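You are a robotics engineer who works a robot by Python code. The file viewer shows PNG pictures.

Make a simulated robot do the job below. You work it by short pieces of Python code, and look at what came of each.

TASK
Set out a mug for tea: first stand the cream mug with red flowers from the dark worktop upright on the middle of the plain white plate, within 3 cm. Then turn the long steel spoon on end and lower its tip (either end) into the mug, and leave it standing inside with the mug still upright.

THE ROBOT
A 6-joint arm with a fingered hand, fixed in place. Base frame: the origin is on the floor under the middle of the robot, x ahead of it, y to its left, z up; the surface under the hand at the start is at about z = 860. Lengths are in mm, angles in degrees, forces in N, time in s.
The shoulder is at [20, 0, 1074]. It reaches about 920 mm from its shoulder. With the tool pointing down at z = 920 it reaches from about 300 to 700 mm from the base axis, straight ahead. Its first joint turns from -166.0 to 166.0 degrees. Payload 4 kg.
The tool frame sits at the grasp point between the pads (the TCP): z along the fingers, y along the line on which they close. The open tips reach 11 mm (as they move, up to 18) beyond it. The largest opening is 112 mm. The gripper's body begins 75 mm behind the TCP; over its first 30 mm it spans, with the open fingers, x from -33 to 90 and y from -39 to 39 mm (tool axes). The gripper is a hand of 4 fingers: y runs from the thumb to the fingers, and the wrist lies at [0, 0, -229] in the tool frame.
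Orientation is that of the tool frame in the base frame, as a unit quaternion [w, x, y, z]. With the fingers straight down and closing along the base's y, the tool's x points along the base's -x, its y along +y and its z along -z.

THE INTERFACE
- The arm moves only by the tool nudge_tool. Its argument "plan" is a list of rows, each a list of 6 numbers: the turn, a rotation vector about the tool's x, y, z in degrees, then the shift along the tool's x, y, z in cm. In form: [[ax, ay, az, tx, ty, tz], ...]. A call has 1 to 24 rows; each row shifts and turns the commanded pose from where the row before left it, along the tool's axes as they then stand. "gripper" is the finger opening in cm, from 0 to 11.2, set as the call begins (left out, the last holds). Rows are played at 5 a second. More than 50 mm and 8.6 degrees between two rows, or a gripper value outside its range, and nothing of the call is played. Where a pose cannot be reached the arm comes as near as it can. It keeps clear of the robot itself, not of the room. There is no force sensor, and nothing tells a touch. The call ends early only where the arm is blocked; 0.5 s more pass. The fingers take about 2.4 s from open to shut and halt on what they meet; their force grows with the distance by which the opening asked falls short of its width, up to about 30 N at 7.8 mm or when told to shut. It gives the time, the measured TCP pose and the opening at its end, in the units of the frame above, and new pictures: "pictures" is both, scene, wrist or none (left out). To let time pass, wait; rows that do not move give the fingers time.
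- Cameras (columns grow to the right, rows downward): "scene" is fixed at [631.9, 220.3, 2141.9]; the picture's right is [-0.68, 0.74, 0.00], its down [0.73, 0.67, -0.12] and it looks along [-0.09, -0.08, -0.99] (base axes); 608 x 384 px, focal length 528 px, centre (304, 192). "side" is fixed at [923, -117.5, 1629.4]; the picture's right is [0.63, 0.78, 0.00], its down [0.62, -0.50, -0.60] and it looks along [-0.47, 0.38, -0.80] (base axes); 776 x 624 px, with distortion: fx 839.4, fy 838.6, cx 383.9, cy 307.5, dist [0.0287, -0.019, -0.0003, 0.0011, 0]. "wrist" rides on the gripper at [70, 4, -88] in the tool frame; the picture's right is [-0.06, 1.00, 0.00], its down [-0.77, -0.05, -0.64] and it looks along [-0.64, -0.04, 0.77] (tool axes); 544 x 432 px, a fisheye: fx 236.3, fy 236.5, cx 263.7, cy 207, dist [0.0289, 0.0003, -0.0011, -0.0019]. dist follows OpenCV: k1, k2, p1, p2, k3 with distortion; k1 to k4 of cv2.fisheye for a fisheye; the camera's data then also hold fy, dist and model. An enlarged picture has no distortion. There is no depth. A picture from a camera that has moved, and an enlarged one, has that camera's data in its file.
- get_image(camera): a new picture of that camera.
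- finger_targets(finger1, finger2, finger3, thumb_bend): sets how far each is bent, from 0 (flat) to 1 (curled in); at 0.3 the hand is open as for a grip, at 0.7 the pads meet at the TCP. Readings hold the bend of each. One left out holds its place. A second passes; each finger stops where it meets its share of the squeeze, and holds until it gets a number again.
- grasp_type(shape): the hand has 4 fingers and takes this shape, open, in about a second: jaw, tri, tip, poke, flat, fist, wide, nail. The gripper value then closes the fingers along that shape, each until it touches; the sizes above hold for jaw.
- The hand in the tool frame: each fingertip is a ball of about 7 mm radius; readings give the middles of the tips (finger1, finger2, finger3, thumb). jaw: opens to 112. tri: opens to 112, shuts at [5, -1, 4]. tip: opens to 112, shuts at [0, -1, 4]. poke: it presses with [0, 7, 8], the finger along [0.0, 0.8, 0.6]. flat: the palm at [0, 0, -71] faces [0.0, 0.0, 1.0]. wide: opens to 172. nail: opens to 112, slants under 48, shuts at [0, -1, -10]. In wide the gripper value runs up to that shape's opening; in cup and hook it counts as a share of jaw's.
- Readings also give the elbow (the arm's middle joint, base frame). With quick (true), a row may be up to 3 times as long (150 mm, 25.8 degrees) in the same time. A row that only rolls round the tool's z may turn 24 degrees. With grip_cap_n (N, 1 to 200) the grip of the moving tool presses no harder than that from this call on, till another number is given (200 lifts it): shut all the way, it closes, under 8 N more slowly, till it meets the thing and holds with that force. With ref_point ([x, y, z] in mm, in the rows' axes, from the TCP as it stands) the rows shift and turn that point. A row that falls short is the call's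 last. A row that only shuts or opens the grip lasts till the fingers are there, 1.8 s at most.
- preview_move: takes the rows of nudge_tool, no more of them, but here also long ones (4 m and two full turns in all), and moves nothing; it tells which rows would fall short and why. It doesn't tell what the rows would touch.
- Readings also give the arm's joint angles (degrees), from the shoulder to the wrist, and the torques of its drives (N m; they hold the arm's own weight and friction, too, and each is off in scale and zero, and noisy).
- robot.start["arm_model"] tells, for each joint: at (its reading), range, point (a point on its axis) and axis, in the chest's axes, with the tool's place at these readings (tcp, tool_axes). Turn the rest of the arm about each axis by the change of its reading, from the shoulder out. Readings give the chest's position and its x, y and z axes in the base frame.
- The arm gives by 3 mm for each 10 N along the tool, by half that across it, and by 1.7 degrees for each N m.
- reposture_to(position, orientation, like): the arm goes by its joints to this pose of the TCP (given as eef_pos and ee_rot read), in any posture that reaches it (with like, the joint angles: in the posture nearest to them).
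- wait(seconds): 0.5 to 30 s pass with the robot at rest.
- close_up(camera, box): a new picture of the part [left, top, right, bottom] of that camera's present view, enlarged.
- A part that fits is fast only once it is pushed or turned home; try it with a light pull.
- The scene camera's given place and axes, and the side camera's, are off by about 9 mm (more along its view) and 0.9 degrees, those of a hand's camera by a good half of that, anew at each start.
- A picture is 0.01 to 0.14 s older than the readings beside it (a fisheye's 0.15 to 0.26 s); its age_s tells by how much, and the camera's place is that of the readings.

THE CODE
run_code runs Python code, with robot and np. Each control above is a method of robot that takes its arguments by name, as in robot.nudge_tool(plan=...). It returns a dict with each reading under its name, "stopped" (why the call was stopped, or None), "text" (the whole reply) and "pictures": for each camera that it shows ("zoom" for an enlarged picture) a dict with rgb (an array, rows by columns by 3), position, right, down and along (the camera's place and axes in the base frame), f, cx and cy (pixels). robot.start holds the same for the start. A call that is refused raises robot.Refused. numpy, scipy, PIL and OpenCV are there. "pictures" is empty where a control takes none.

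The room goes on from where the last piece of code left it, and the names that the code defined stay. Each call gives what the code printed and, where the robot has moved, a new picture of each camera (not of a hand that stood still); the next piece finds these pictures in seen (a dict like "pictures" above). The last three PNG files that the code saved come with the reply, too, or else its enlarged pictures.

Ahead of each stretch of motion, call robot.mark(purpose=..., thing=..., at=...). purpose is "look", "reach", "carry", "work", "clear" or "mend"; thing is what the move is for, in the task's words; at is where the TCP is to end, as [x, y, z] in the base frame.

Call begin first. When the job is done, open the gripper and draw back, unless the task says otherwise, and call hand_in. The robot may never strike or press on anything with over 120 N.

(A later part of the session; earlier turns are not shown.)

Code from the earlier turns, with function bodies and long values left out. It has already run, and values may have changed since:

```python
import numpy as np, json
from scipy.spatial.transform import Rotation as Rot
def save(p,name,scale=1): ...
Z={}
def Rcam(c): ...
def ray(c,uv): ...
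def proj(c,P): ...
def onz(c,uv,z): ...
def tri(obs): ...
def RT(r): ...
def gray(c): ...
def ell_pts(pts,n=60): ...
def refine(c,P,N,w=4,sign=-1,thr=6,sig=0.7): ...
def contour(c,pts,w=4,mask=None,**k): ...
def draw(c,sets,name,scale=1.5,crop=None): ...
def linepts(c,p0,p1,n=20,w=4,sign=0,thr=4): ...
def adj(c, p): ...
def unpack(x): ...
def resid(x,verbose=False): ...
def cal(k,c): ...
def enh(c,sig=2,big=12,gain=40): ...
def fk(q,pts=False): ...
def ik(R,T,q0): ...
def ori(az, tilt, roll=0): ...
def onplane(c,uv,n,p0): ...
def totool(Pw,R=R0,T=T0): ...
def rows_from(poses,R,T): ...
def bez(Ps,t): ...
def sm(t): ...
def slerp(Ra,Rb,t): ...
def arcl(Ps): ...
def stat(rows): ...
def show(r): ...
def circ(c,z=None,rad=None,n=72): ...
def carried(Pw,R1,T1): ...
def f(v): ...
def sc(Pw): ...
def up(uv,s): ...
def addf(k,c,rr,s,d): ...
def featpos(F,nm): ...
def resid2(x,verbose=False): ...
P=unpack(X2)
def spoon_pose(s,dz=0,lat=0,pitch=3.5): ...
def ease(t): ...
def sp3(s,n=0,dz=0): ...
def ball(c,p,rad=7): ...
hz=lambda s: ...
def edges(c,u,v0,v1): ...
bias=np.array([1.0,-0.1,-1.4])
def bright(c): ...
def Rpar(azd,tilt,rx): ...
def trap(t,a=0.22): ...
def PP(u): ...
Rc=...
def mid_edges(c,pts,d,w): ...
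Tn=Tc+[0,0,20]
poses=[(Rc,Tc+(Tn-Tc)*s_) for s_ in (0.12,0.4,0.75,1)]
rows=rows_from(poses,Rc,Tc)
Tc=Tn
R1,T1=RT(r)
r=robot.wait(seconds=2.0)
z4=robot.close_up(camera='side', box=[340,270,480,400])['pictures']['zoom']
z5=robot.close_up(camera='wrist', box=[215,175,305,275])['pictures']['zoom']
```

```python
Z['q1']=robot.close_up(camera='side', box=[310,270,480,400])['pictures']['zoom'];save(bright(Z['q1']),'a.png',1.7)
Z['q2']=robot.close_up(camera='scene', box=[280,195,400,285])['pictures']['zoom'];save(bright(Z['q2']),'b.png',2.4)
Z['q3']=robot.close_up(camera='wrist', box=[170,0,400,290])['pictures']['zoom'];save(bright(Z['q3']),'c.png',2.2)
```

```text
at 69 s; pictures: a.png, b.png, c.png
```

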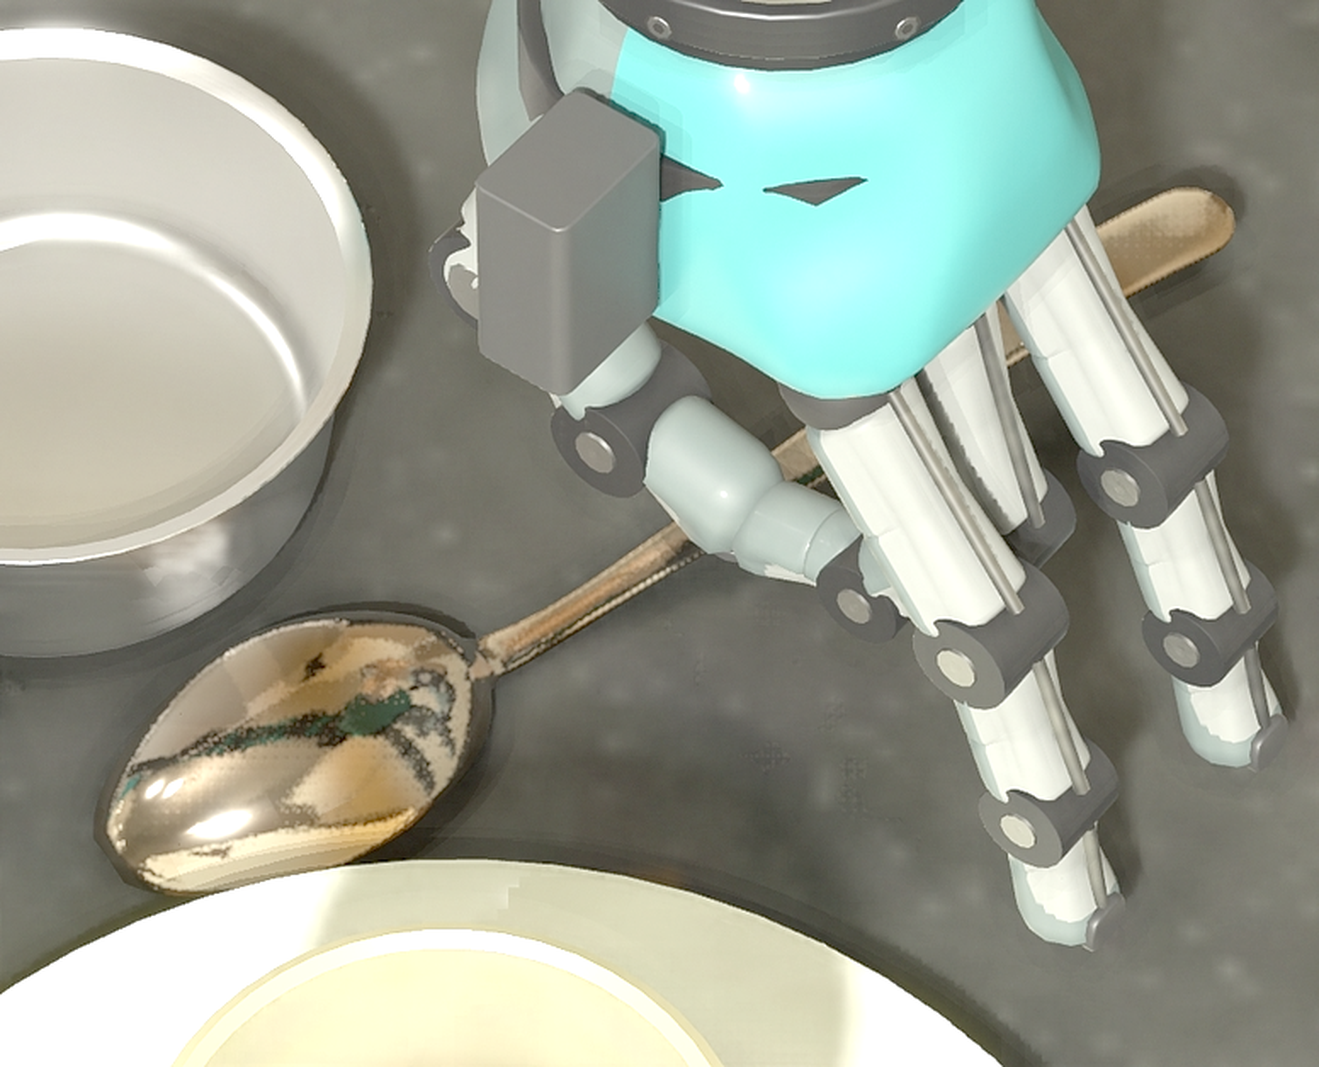

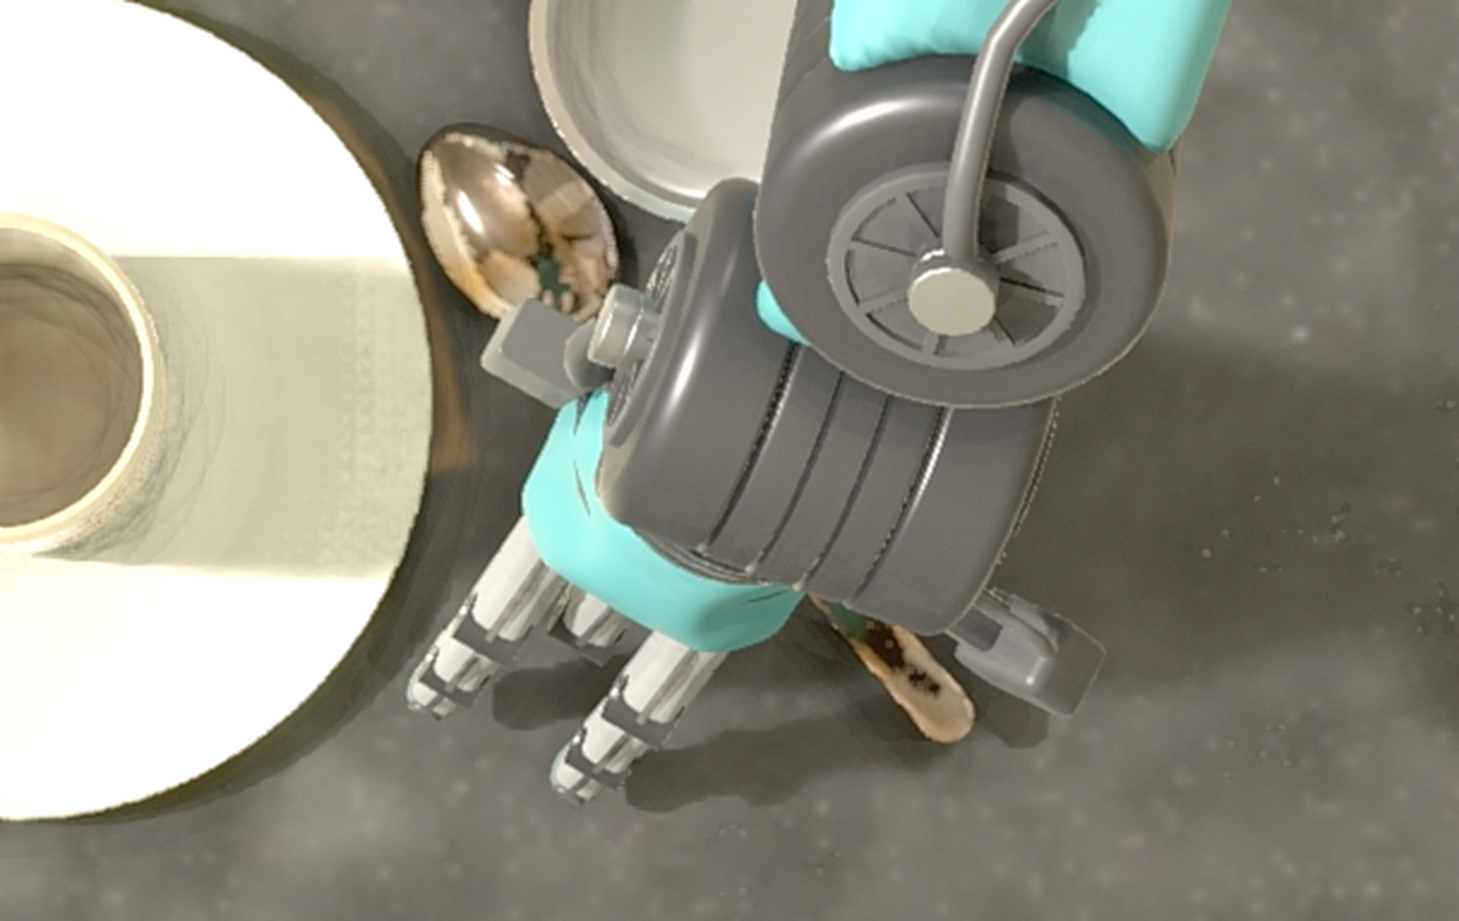

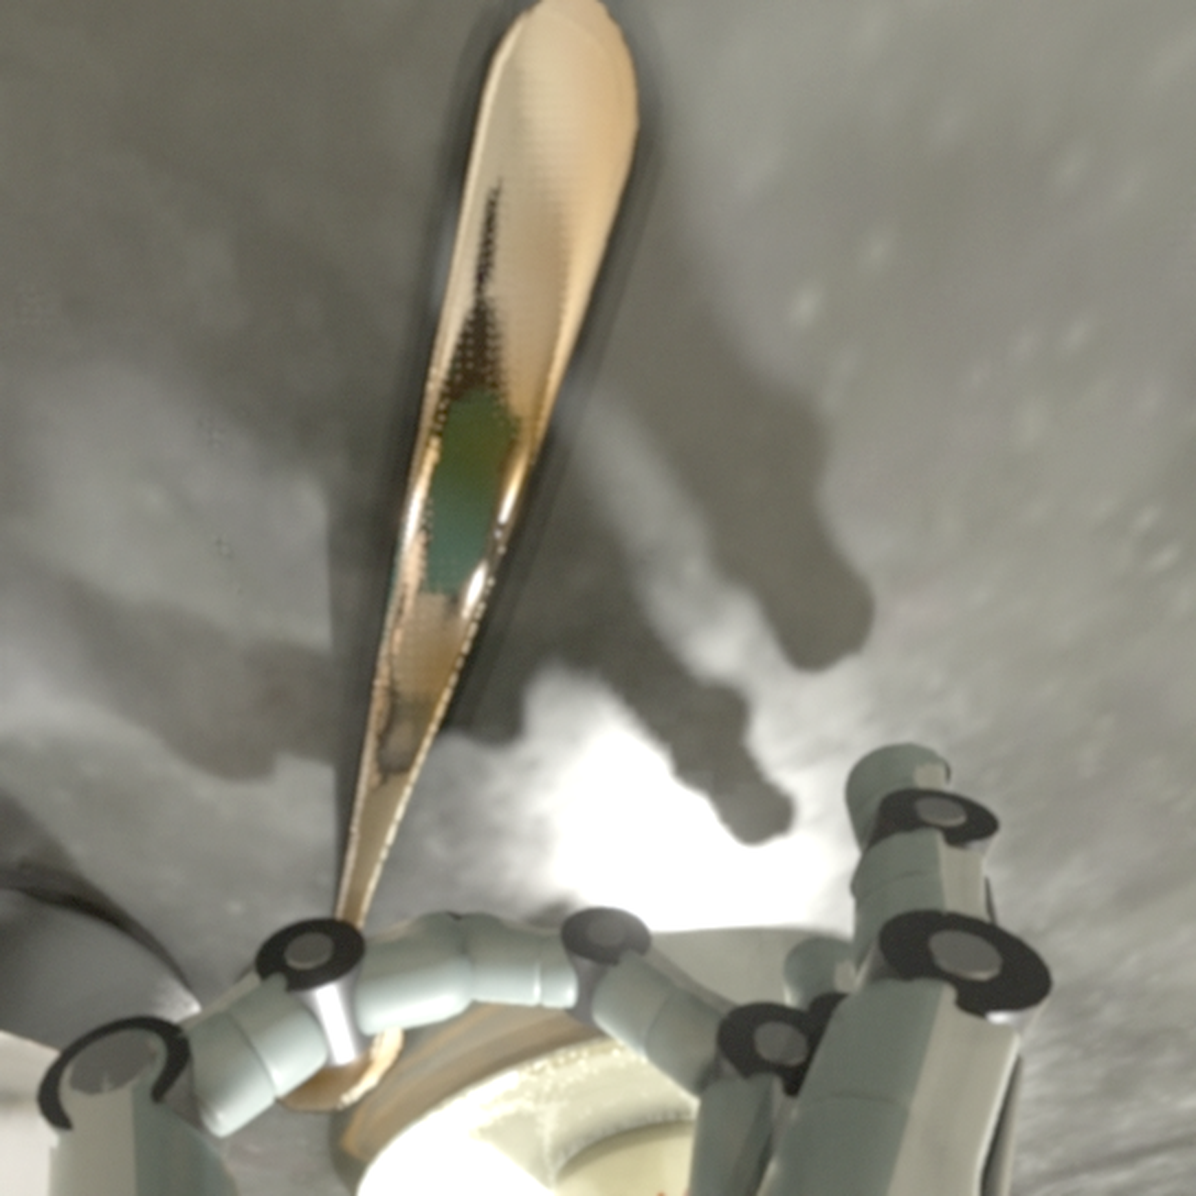

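```python
ca=cal('side',Z['q1']);cc=cal('scene',Z['q2']);cw3=cal('wrist',Z['q3'])
end6,e=tri([(ca,up((1230,203),1.7)),(cc,up((965,738),2.4))]);print('end',end6,e)
tip6,e=tri([(ca,up((106,860),1.7)),(cc,up((430,135),2.4))]);print('tip',tip6,e,np.linalg.norm(end6-tip6))
E0=np.r_[end6[:2],0];dS=np.r_[(tip6-end6)[:2],0];dS/=np.linalg.norm(dS);nS=np.array([-dS[1],dS[0],0]);azS=np.degrees(np.arctan2(dS[1],dS[0]));print(azS)
sd_=up([(1190,224),(1150,245),(1120,262),(810,452),(660,553),(600,595),(540,635),(490,657)],1.7)
print('side',sc(onplane(ca,sd_,nS,E0))[:,[0,2]].T)
wm=up([(560,100),(520,300),(465,500),(415,700),(368,850)],2.2)
print('wrist',sc(onz(cw3,wm,np.array([880,878,873,868,864]))))
print('scene',sc(onz(cc,up([(942,708),(900,662),(860,622)],2.4),880)))
print('plate',sc(P['plate'][:3]),'bowl',sc(P['bowl'][:3]))
```

```text
end [529.14 329.27 879.23] [0.0, 0.0]
tip [507.74 139.98 862.09] [0.0, 0.0] 191.26240828065968
-96.45180310753274
side [[  7.14  14.29  19.61  73.46  99.   109.15 119.28 127.67]
 [879.16 879.13 878.8  871.72 866.05 863.39 861.25 862.35]]
wrist [[  4.24  -0.12 880.  ]
 [ 16.39   0.91 878.  ]
 [ 34.59   0.94 873.  ]
 [ 62.6    1.42 868.  ]
 [ 95.2    0.1  864.  ]]
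scene [[  8.83  -0.53 880.  ]
 [ 23.28  -0.2  880.  ]
 [ 36.4    0.7  880.  ]]
plate [[206.54 116.43 875.59]] bowl [[160.88 -66.71 898.3 ]]
at 69 s; pictures: none, as the robot has not moved
```

```python
def Rend(az,rho,psi=0):
    # tool z leans by rho toward az; fingers (tool +y) on the low, rear side; psi about tool y
    R=ori(az,rho,0)
    Rz=R[:,2];Ry=R[:,0];Rx=np.cross(Ry,Rz)
    return np.c_[Rx,Ry,Rz]@Rot.from_euler('y',psi,degrees=True).as_matrix()
def bestik(R,T):
    best=None
    for q0 in ([-40,60,0,60,60,50,60],[-40,60,0,60,60,50,-60],[-40,60,0,60,60,50,150],[-40,60,0,60,60,50,-150],[-40,60,0,60,-60,100,0]):
        q,e=ik(R,T,q0)
        if best is None or e<best[1]-0.01: best=(q,e)
    return best
piv=E0+dS*150
for rot in (0,10,20,30,40):
    d=Rot.from_euler('z',rot,degrees=True).as_matrix()@dS;Tp_=piv-d*129+[0,0,881]
    for rho,skew,psi in ((38,0,0),(38,8,0),(35,8,6),(35,8,-6)):
        R=Rend(azS+rot+skew,rho,psi);q,e=bestik(R,Tp_);print(rot,rho,skew,psi,Tp_.round(),R[:,2].round(2),q.round(),round(e,1))
```

```text
0 38 0 0 [527. 308. 881.] [-0.07 -0.61 -0.79] [-33.  83.   0.  19. -65. 115.  18.] 43.7
0 38 8 0 [527. 308. 881.] [ 0.02 -0.62 -0.79] [ -49.   74.    0.   43.   79.   64. -117.] 48.3
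0 35 8 6 [527. 308. 881.] [-0.09 -0.57 -0.81] [-33.  83.   0.  16. -62. 115.   7.] 32.1
0 35 8 -6 [527. 308. 881.] [ 0.12 -0.57 -0.81] [ -49.   75.    0.   41.   78.   62. -117.] 23.7
10 38 0 0 [504. 309. 881.] [ 0.04 -0.61 -0.79] [ -50.   74.    0.   44.   81.   64. -119.] 34.8
10 38 8 0 [504. 309. 881.] [ 0.12 -0.6  -0.79] [ -52.   75.    0.   42.   83.   61. -126.] 20.3
10 35 8 6 [504. 309. 881.] [ 0.01 -0.58 -0.81] [-35.  82.   0.  22. -76. 115.  14.] 28.2
10 35 8 -6 [504. 309. 881.] [ 0.22 -0.54 -0.81] [ -52.   69.    0.   54.   67.   57. -110.] 0.0
20 38 0 0 [482. 306. 881.] [ 0.14 -0.6  -0.79] [ -53.   75.    0.   44.   84.   61. -127.] 5.1
20 38 8 0 [482. 306. 881.] [ 0.23 -0.57 -0.79] [ -54.   67.    0.   62.   65.   55. -112.] 0.0
20 35 8 6 [482. 306. 881.] [ 0.11 -0.57 -0.81] [ -52.   74.    0.   44.   82.   64. -133.] 3.6
20 35 8 -6 [482. 306. 881.] [ 0.31 -0.49 -0.81] [-53.  60.   0.  76.  51.  45. -97.] 0.0
30 38 0 0 [461. 298. 881.] [ 0.25 -0.56 -0.79] [ -54.   62.    0.   74.   57.   51. -102.] 0.0
30 38 8 0 [461. 298. 881.] [ 0.32 -0.52 -0.79] [ -55.   59.    0.   82.   52.   44. -102.] 0.0
30 35 8 6 [461. 298. 881.] [ 0.21 -0.54 -0.81] [ -53.   61.    0.   75.   54.   52. -108.] 0.0
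30 35 8 -6 [461. 298. 881.] [ 0.39 -0.43 -0.81] [-54.  54.   0.  91.  44.  35. -95.] 0.0
40 38 0 0 [441. 288. 881.] [ 0.34 -0.51 -0.79] [-56.  55.   0.  90.  48.  40. -98.] 0.0
40 38 8 0 [441. 288. 881.] [ 0.41 -0.46 -0.79] [ -56.   53.    0.   96.   45.   33. -100.] 0.0
40 35 8 6 [441. 288. 881.] [ 0.3  -0.5  -0.81] [ -55.   54.    0.   90.   45.   42. -104.] 0.0
40 35 8 -6 [441. 288. 881.] [ 0.46 -0.36 -0.81] [-55.  49.   0. 103.  39.  24. -96.] 0.0
at 69 s; pictures: none, as the robot has not moved
```

```python
print(Rc,Tc)
a=robot.get_image(camera='side'); b=robot.get_image(camera='scene'); w=robot.get_image(camera='wrist')
from PIL import Image
Image.fromarray(a['pictures']['side']['rgb']).resize((1552,1248),Image.LANCZOS).save('side.png')
Image.fromarray(b['pictures']['scene']['rgb']).resize((1216,768),Image.LANCZOS).save('scene.png')
Image.fromarray(w['pictures']['wrist']['rgb']).resize((1088,864),Image.LANCZOS).save('wrist.png')
print(a['text'])
```

```text
[[-0.23  0.97  0.08]
 [ 0.97  0.24 -0.05]
 [-0.07  0.07 -1.  ]] [534.5  233.37 882.14]
taken
at 69 s; pictures: side.png, scene.png, wrist.png
```

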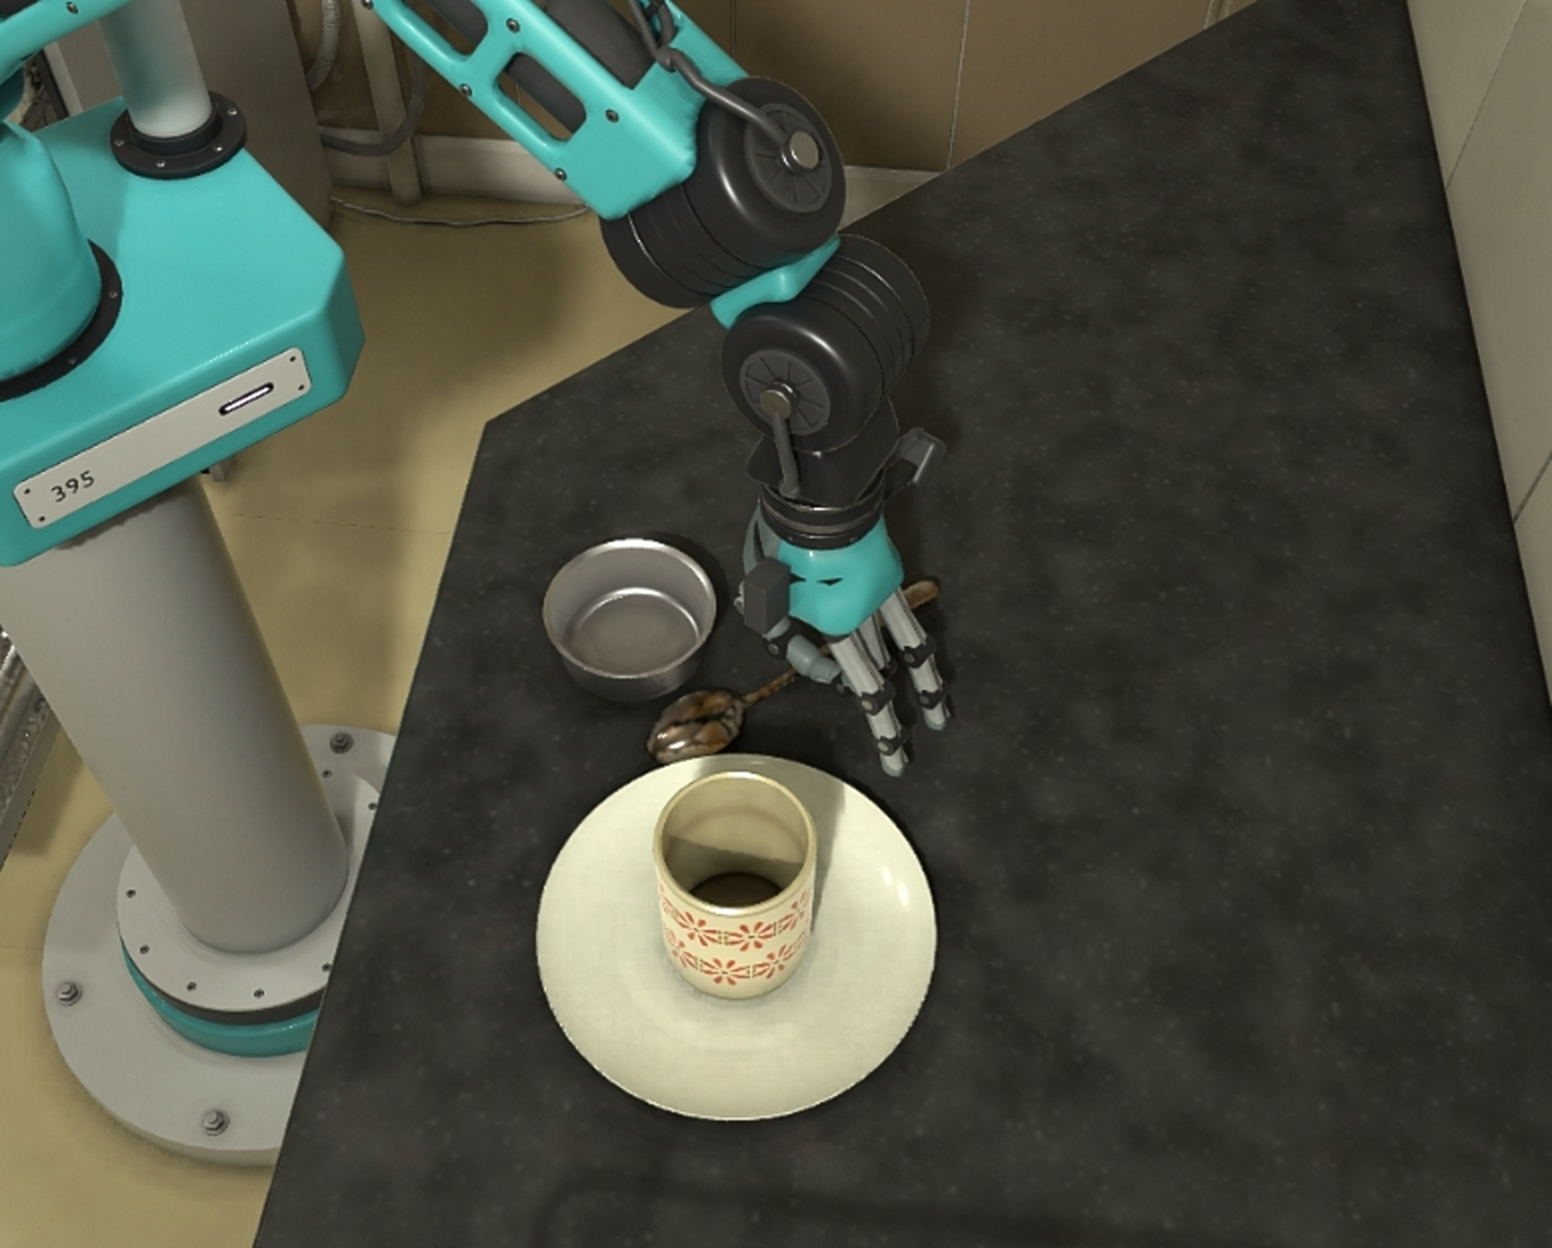

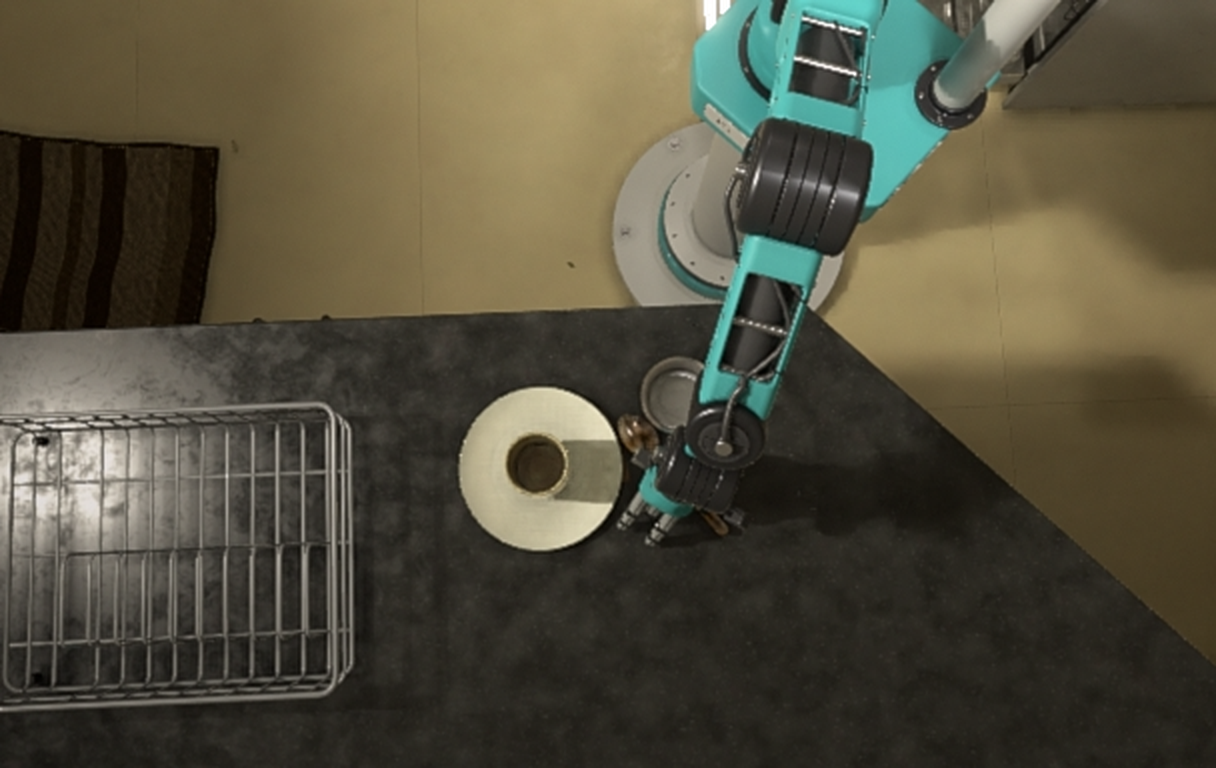

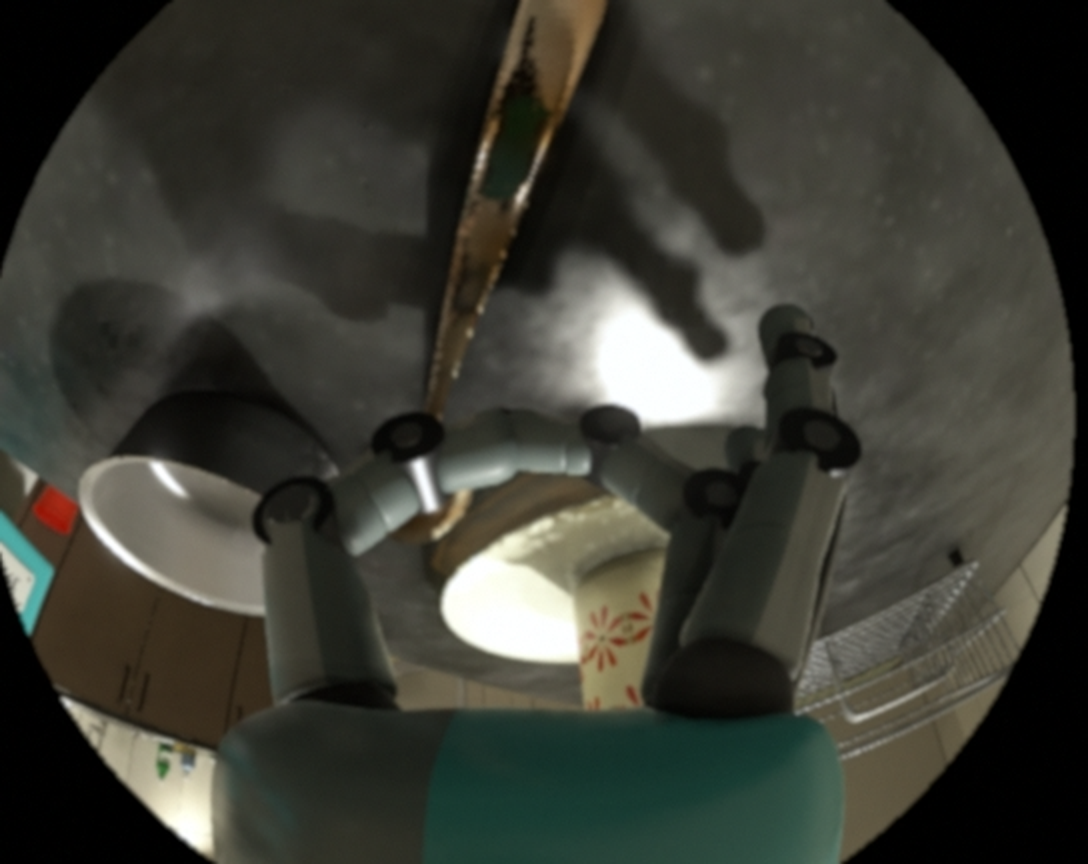

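```python
am=robot.start['arm_model']
print(am if not isinstance(am,dict) else {k:(v if k!='joints' else [(j.get('range'),j.get('axis')) for j in v]) for k,v in am.items()})
Zup=np.array([0,0,1.])
def Rp(az,rho,psi=0):
    a,r,p=np.radians([az,rho,psi])
    s=np.array([np.cos(a),np.sin(a),0]); y=-np.cos(r)*s-np.sin(r)*Zup; z0=np.sin(r)*s-np.cos(r)*Zup; x0=np.cross(y,z0)
    z=np.cos(p)*z0+np.sin(p)*x0; x=np.cross(y,z)
    return np.c_[x,y,z]
print(E0,dS,nS,azS)
print(bestik(Rp(azS,25,0),E0*[1,1,0]+dS*25+[0,0,881]))
```

```text
{'at': [-16.46, 17.4, 0.0, 86.55, -0.01, 76.04, -73.52], 'range': [[-164.0, 164.0], [-84.0, 118.0], [0.0, 0.0], [2.0, 147.0], [-84.0, 84.0], [-115.0, 115.0], [-172.0, 172.0]], 'point': [[20.0, 0.0, -164.7], [20.0, 0.0, 0.0], [53.4, 9.9, 111.2], [165.5, 43.0, 359.5], [382.5, 107.1, 341.7], [454.8, 128.5, 323.0], [454.8, 128.5, 253.0]], 'axis': [[0.0, 0.0, -1.0], [-0.2833, 0.959, 0.0], [0.0, 0.0, 0.0], [-0.2833, 0.959, 0.0], [-0.2313, -0.0683, -0.9705], [-0.2835, 0.959, 0.0], [0.0001, 0.0001, -1.0]], 'slides': [False, False, False, False, False, False, False], 'tcp': [454.8, 128.5, 94.3], 'tool_axes': [[-1.0, 0.0003, -0.0001], [0.0003, 1.0, 0.0001], [0.0001, 0.0001, -1.0]]}
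[529.14 329.27   0.  ] [-0.11 -0.99  0.  ] [ 0.99 -0.11  0.  ] -96.45180310753274
(array([-31.62,  84.09,   0.  ,  11.97, -63.86, 111.76,  12.97]), np.float64(3.5195292372817653e-12))
at 69 s; pictures: none, as the robot has not moved
```

```python
q0=np.array([-40,60,0,60,40,55,-70.])
for rho in (18,22,26,30,35):
  for sk in (0,5,10):
    line=[]
    for psi in (0,-4,-8,-12,-20):
        R=Rp(azS+sk,rho,psi); T=E0*[1,1,0]+dS*10+[0,0,881]
        q,e=bestik(R,T)
        line.append(f"psi{psi}: e={e:.1f} {np.round(q[[0,1,3,4,5,6]]).astype(int).tolist()}")
    print(rho,sk,' | '.join(line))
```

```text
18 0 psi0: e=0.0 [-31, 83, 13, -70, 105, 18] | psi-4: e=0.0 [-43, 65, 54, 40, 67, -78] | psi-8: e=0.0 [-43, 63, 60, 38, 60, -74] | psi-12: e=0.0 [-44, 61, 65, 37, 54, -72] | psi-20: e=0.0 [-47, 58, 74, 38, 43, -68]
18 5 psi0: e=0.0 [-42, 67, 49, 44, 71, -87] | psi-4: e=0.0 [-43, 64, 58, 37, 64, -80] | psi-8: e=0.0 [-43, 61, 63, 36, 57, -76] | psi-12: e=0.0 [-44, 59, 68, 35, 51, -74] | psi-20: e=0.0 [-46, 57, 77, 36, 39, -70]
18 10 psi0: e=0.0 [-42, 66, 53, 40, 68, -88] | psi-4: e=0.0 [-43, 62, 61, 35, 61, -82] | psi-8: e=0.0 [-43, 60, 66, 34, 54, -79] | psi-12: e=0.0 [-44, 58, 71, 33, 48, -77] | psi-20: e=0.0 [-46, 55, 80, 33, 36, -73]
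22 0 psi0: e=0.0 [-32, 85, 10, -61, 110, 10] | psi-4: e=0.0 [-32, 85, 9, -71, 111, 19] | psi-8: e=0.0 [-46, 69, 49, 55, 66, -89] | psi-12: e=0.0 [-46, 65, 58, 48, 59, -81] | psi-20: e=0.0 [-48, 61, 68, 45, 47, -74]
22 5 psi0: e=0.0 [-32, 85, 9, -66, 110, 10] | psi-4: e=0.0 [-33, 85, 9, -76, 111, 20] | psi-8: e=0.0 [-45, 65, 56, 47, 61, -86] | psi-12: e=0.0 [-46, 63, 63, 44, 55, -81] | psi-20: e=0.0 [-48, 59, 73, 42, 43, -75]
22 10 psi0: e=0.0 [-32, 85, 9, -71, 110, 10] | psi-4: e=0.0 [-45, 67, 52, 50, 65, -94] | psi-8: e=0.0 [-45, 63, 61, 43, 57, -86] | psi-12: e=0.0 [-46, 61, 67, 41, 51, -82] | psi-20: e=0.0 [-48, 58, 76, 39, 39, -77]
26 0 psi0: e=2.4 [-34, 87, 4, -52, 115, 2] | psi-4: e=2.1 [-34, 87, 5, -63, 115, 12] | psi-8: e=5.5 [-34, 86, 8, -75, 115, 24] | psi-12: e=1.9 [-48, 74, 40, 70, 64, -103] | psi-20: e=0.0 [-50, 65, 61, 53, 50, -82]
26 5 psi0: e=1.6 [-34, 87, 4, -57, 115, 3] | psi-4: e=1.7 [-34, 87, 6, -69, 115, 14] | psi-8: e=3.7 [-48, 73, 41, 69, 65, -106] | psi-12: e=0.0 [-48, 68, 54, 56, 58, -92] | psi-20: e=0.0 [-49, 63, 67, 49, 46, -81]
26 10 psi0: e=0.9 [-34, 87, 5, -63, 115, 4] | psi-4: e=1.8 [-34, 86, 7, -75, 115, 15] | psi-8: e=0.0 [-47, 69, 51, 57, 61, -99] | psi-12: e=0.0 [-48, 65, 60, 50, 54, -90] | psi-20: e=0.0 [-49, 60, 72, 45, 41, -81]
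30 0 psi0: e=16.0 [-34, 86, 9, -58, 115, 9] | psi-4: e=17.7 [-34, 85, 10, -67, 115, 17] | psi-8: e=22.7 [-34, 85, 11, -76, 115, 26] | psi-12: e=14.1 [-49, 74, 40, 74, 62, -106] | psi-20: e=0.0 [-51, 71, 51, 66, 54, -94]
30 5 psi0: e=16.3 [-34, 85, 10, -63, 115, 10] | psi-4: e=18.7 [-34, 85, 11, -72, 115, 18] | psi-8: e=15.5 [-49, 74, 41, 73, 64, -109] | psi-12: e=5.3 [-50, 75, 39, 74, 61, -111] | psi-20: e=0.0 [-51, 66, 60, 57, 48, -89]
30 10 psi0: e=17.0 [-34, 85, 10, -69, 115, 11] | psi-4: e=18.1 [-48, 73, 42, 71, 65, -113] | psi-8: e=7.2 [-49, 74, 40, 73, 62, -114] | psi-12: e=0.0 [-50, 70, 50, 63, 57, -102] | psi-20: e=0.0 [-51, 63, 67, 52, 44, -87]
35 0 psi0: e=35.2 [-34, 84, 15, -62, 115, 14] | psi-4: e=38.6 [-34, 84, 15, -69, 115, 21] | psi-8: e=38.5 [-49, 74, 42, 77, 63, -109] | psi-12: e=28.9 [-50, 76, 40, 79, 60, -110] | psi-20: e=9.5 [-52, 78, 37, 82, 55, -112]
35 5 psi0: e=36.9 [-34, 84, 15, -67, 115, 15] | psi-4: e=40.1 [-49, 74, 43, 76, 64, -112] | psi-8: e=29.7 [-50, 75, 41, 78, 61, -113] | psi-12: e=19.2 [-51, 76, 39, 79, 59, -114] | psi-20: e=0.0 [-53, 74, 45, 74, 52, -107]
35 10 psi0: e=39.0 [-34, 84, 15, -72, 115, 15] | psi-4: e=31.6 [-50, 75, 41, 77, 62, -117] | psi-8: e=20.4 [-51, 76, 40, 78, 60, -118] | psi-12: e=9.1 [-51, 77, 38, 79, 57, -118] | psi-20: e=0.0 [-52, 68, 59, 62, 46, -97]
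at 69 s; pictures: none, as the robot has not moved
```

```python
N0=E0+dS*119
def dirv(az): return np.array([np.cos(np.radians(az)),np.sin(np.radians(az)),0])
for rot in (20,25,30,35,40):
    az=azS+rot; d=dirv(az); En=N0-d*119
    line=[]
    for rho in (26,30,34):
        R=Rp(az,rho,0); T=En+d*0+[0,0,881]
        q,e=bestik(R,T)
        line.append(f"rho{rho}: e={e:.1f} {np.round(q[[0,1,3,4,5,6]]).astype(int).tolist()}")
    tip=N0+d*71.5
    print(rot,np.round(En[:2]),'tip r',np.round(np.linalg.norm(tip[:2]-[621.6,111.0]),1),' | '.join(line))
z=robot.close_up(camera='side',box=[300,320,420,410]); save(z['pictures']['zoom'],'z1.png')
```

```text
20 [488. 327.] tip r 94.2 rho26: e=0.0 [-49, 64, 61, 50, 62, -98] | rho30: e=0.0 [-52, 71, 47, 71, 65, -117] | rho34: e=9.3 [-53, 74, 43, 79, 64, -123]
25 [478. 324.] tip r 89.1 rho26: e=0.0 [-50, 60, 69, 43, 57, -94] | rho30: e=0.0 [-52, 64, 64, 53, 58, -102] | rho34: e=0.0 [-53, 68, 56, 66, 60, -112]
30 [468. 320.] tip r 84.6 rho26: e=0.0 [-50, 57, 76, 39, 52, -94] | rho30: e=0.0 [-52, 60, 73, 47, 53, -98] | rho34: e=0.0 [-54, 63, 69, 55, 54, -104]
35 [459. 316.] tip r 80.7 rho26: e=0.0 [-51, 55, 82, 37, 47, -94] | rho30: e=0.0 [-53, 57, 80, 43, 48, -97] | rho34: e=0.0 [-54, 59, 78, 49, 48, -101]
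40 [450. 310.] tip r 77.7 rho26: e=0.0 [-51, 52, 88, 35, 42, -96] | rho30: e=0.0 [-53, 54, 87, 40, 43, -97] | rho34: e=0.0 [-55, 56, 85, 45, 43, -99]
at 69 s; pictures: z1.png
```

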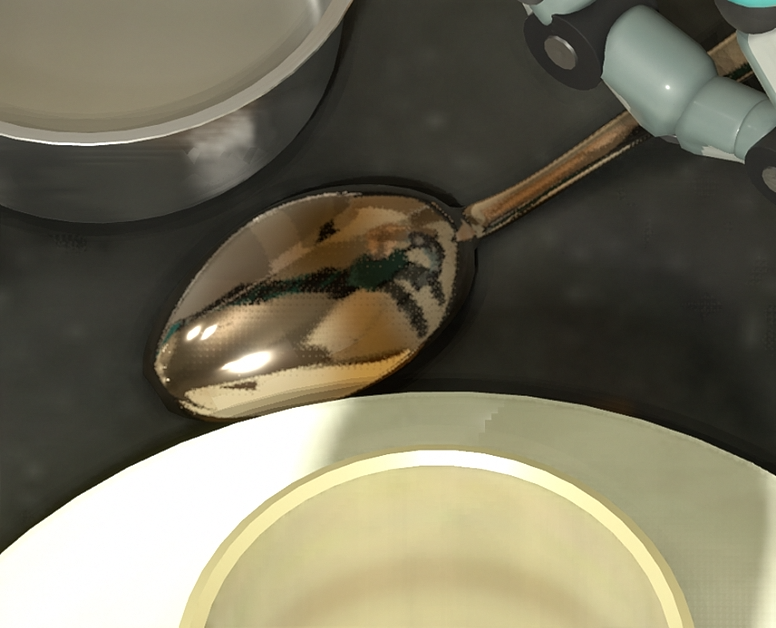

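```python
f1=np.array([19,18,4.])
def ballpos(ang,rad=101,z=879.5):  # ball centre on an arc about the neck
    return N0-dirv(azS+ang)*rad+[0,0,z]
Ra=Rp(azS+8,16,-4); Ta=ballpos(-12)-Ra@f1-bias
Rb=Rp(azS+29,29,0); Tb=ballpos(22)-Rb@f1-bias
print(Ta,Tb,bestik(Ra,Ta),bestik(Rb,Tb))
# stage 1: up and half of the turn
Tm=np.array([548,275,945.]); Rm=slerp(Rc,Ra,0.42)
def bez(P,t):
    P=[np.array(p,float) for p in P]
    while len(P)>1: P=[a*(1-t)+b*t for a,b in zip(P[:-1],P[1:])]
    return P[0]
n=9; poses=[]
for i in range(1,n+1):
    t=i/n; u=trap(t,0.25)
    T=bez([Tc,Tc+[4,4,45],Tm+[-4,-22,0],Tm],u)
    w=np.clip((t-0.17)/0.83,0,1)
    poses.append((slerp(Rc,Rm,trap(w,0.2)),T))
rows1=rows_from(poses,Rc,Tc); print(type(rows1)); stat(rows1)
for R,T in poses: print(np.round(T), np.round(np.degrees(np.arctan2(R[1,0],R[0,0]))))
print(robot.preview_move(plan=rows1)['text'])
poses1=poses
```

```text
[565.83 291.6  890.97] [510.54 302.96 893.13] (array([-37.92,  63.7 ,   0.  ,  54.77,  35.89,  63.37, -86.23]), np.float64(5.227068696008946e-13)) (array([ -47.86,   61.91,    0.  ,   64.63,   51.06,   55.7 , -107.24]), np.float64(1.890171179352893e-13))
<class 'list'>
n 9 mm [ 4. 12. 16. 13. 11. 10.  9.  6.  2.] deg [0.  0.4 3.6 5.6 5.6 5.6 5.6 5.2 1.9]
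[535. 234. 886.] 103.0
[536. 236. 899.] 104.0
[538. 239. 914.] 107.0
[540. 244. 926.] 113.0
[542. 251. 935.] 118.0
[544. 258. 941.] 124.0
[546. 267. 944.] 130.0
[548. 273. 945.] 135.0
[548. 275. 945.] 137.0
every row is in reach
fingertips at the last pose, as now bent (base frame): [[581.0, 335.0, 934.0], [550.0, 278.0, 954.0], [608.0, 309.0, 939.0], [545.0, 273.0, 957.0]]
at 69 s; pictures: scene, wrist, side
```

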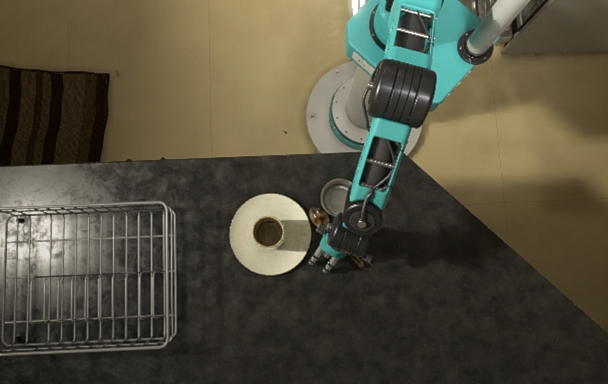

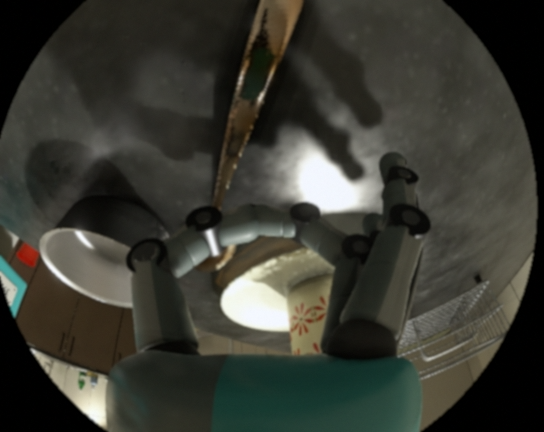

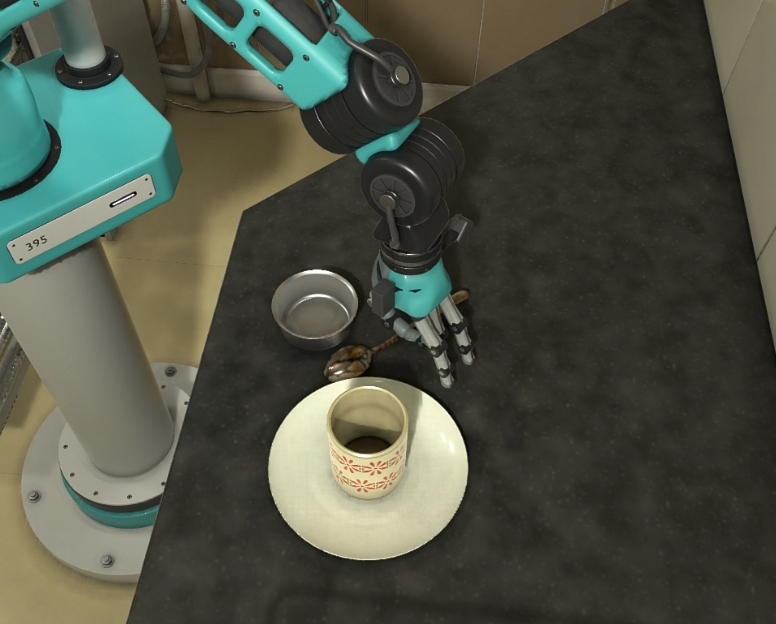

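```python
robot.mark(purpose='mend',thing='long steel spoon',at=[float(v) for v in np.round(Ta)])
r=robot.nudge_tool(plan=rows1); Rc,Tc=poses1[-1]
r=robot.grasp_type(shape='jaw')
print(r['text'])
```

```text
time: 72.2
eef_pos: [549.9, 274.3, 944.3]
ee_rot: [0.047, 0.37, 0.926, -0.06]
grip_width: 111.3
shape: jaw
bend: [0.3, 0.34, 0.3, 0.31]
fingertips: [[18.0, 63.3, 4.2], [-0.8, 56.3, 6.4], [-19.7, 62.8, 3.4], [0.1, -58.7, 5.3]]
joint angles: [-32.8, 51.6, 0.0, 68.3, 17.5, 61.4, -28.8]
joint torques: [0.69, -20.97, -1.4, -5.35, 0.07, -0.15, -0.08]
elbow: [295.9, 175.2, 1287.4]
chest position: [0.6, 1.1, 1074.5]
chest axes: [[1.0, 0.0, 0.0], [0.0, 1.0, 0.0], [0.0, 0.0, 1.0]]
at 72 s; pictures: scene, wrist, side
```

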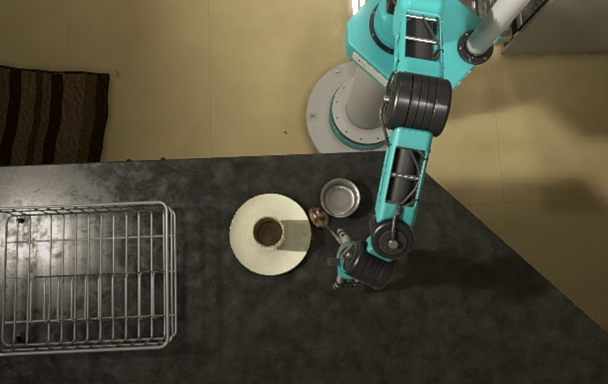

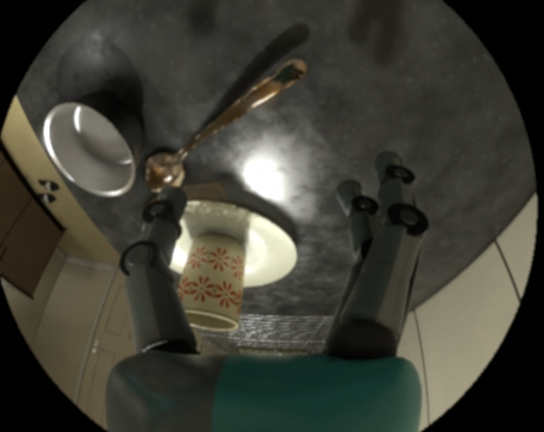

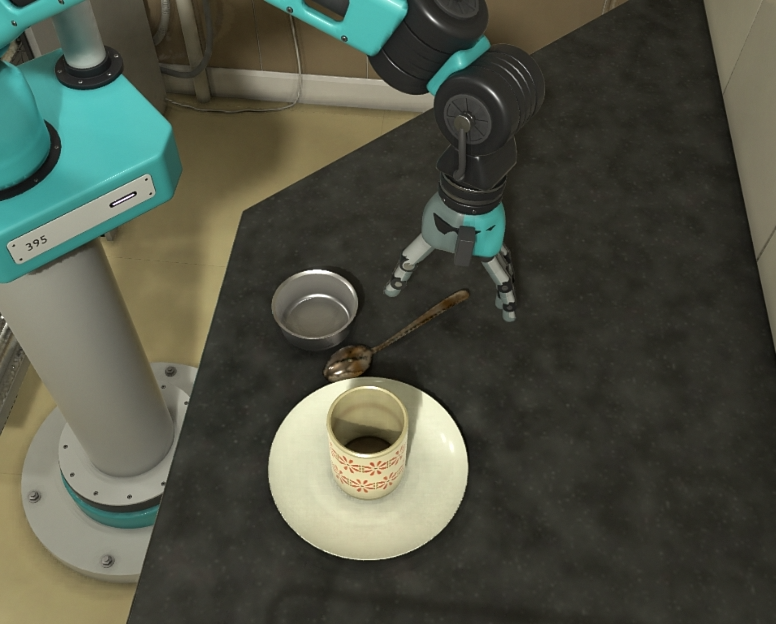

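```python
prof=np.array([[0,879.2,4],[8,879.2,6.1],[18,879,6.1],[30,878,5.8],[42,876,5.4],[55,873.8,4.9],[73,871,4],[100,865,2.75],[119,862.5,2.6]])
def handle(E,d):
    n=np.array([-d[1],d[0],0]); pts=[]
    for s,z,w in prof:
        for k in (-1,1): pts.append(E*[1,1,0]+d*s+n*w*k+[0,0,z])
    pts.append(E*[1,1,0]+d*190.5+[0,0,862.1]); pts.append(E*[1,1,0]+[0,0,879.2])
    return np.array(pts)
z=robot.close_up(camera='side',box=[310,270,490,400])['pictures']['zoom']
cz=cal('side',z); draw(cz,[handle(E0,dS)],'z1.png',1.5)
w=robot.get_image(camera='wrist')['pictures']['wrist']
cw=cal('wrist',w); draw(cw,[handle(E0,dS)],'z2.png',2.5)
```

```text
at 72 s; pictures: z1.png, z2.png
```

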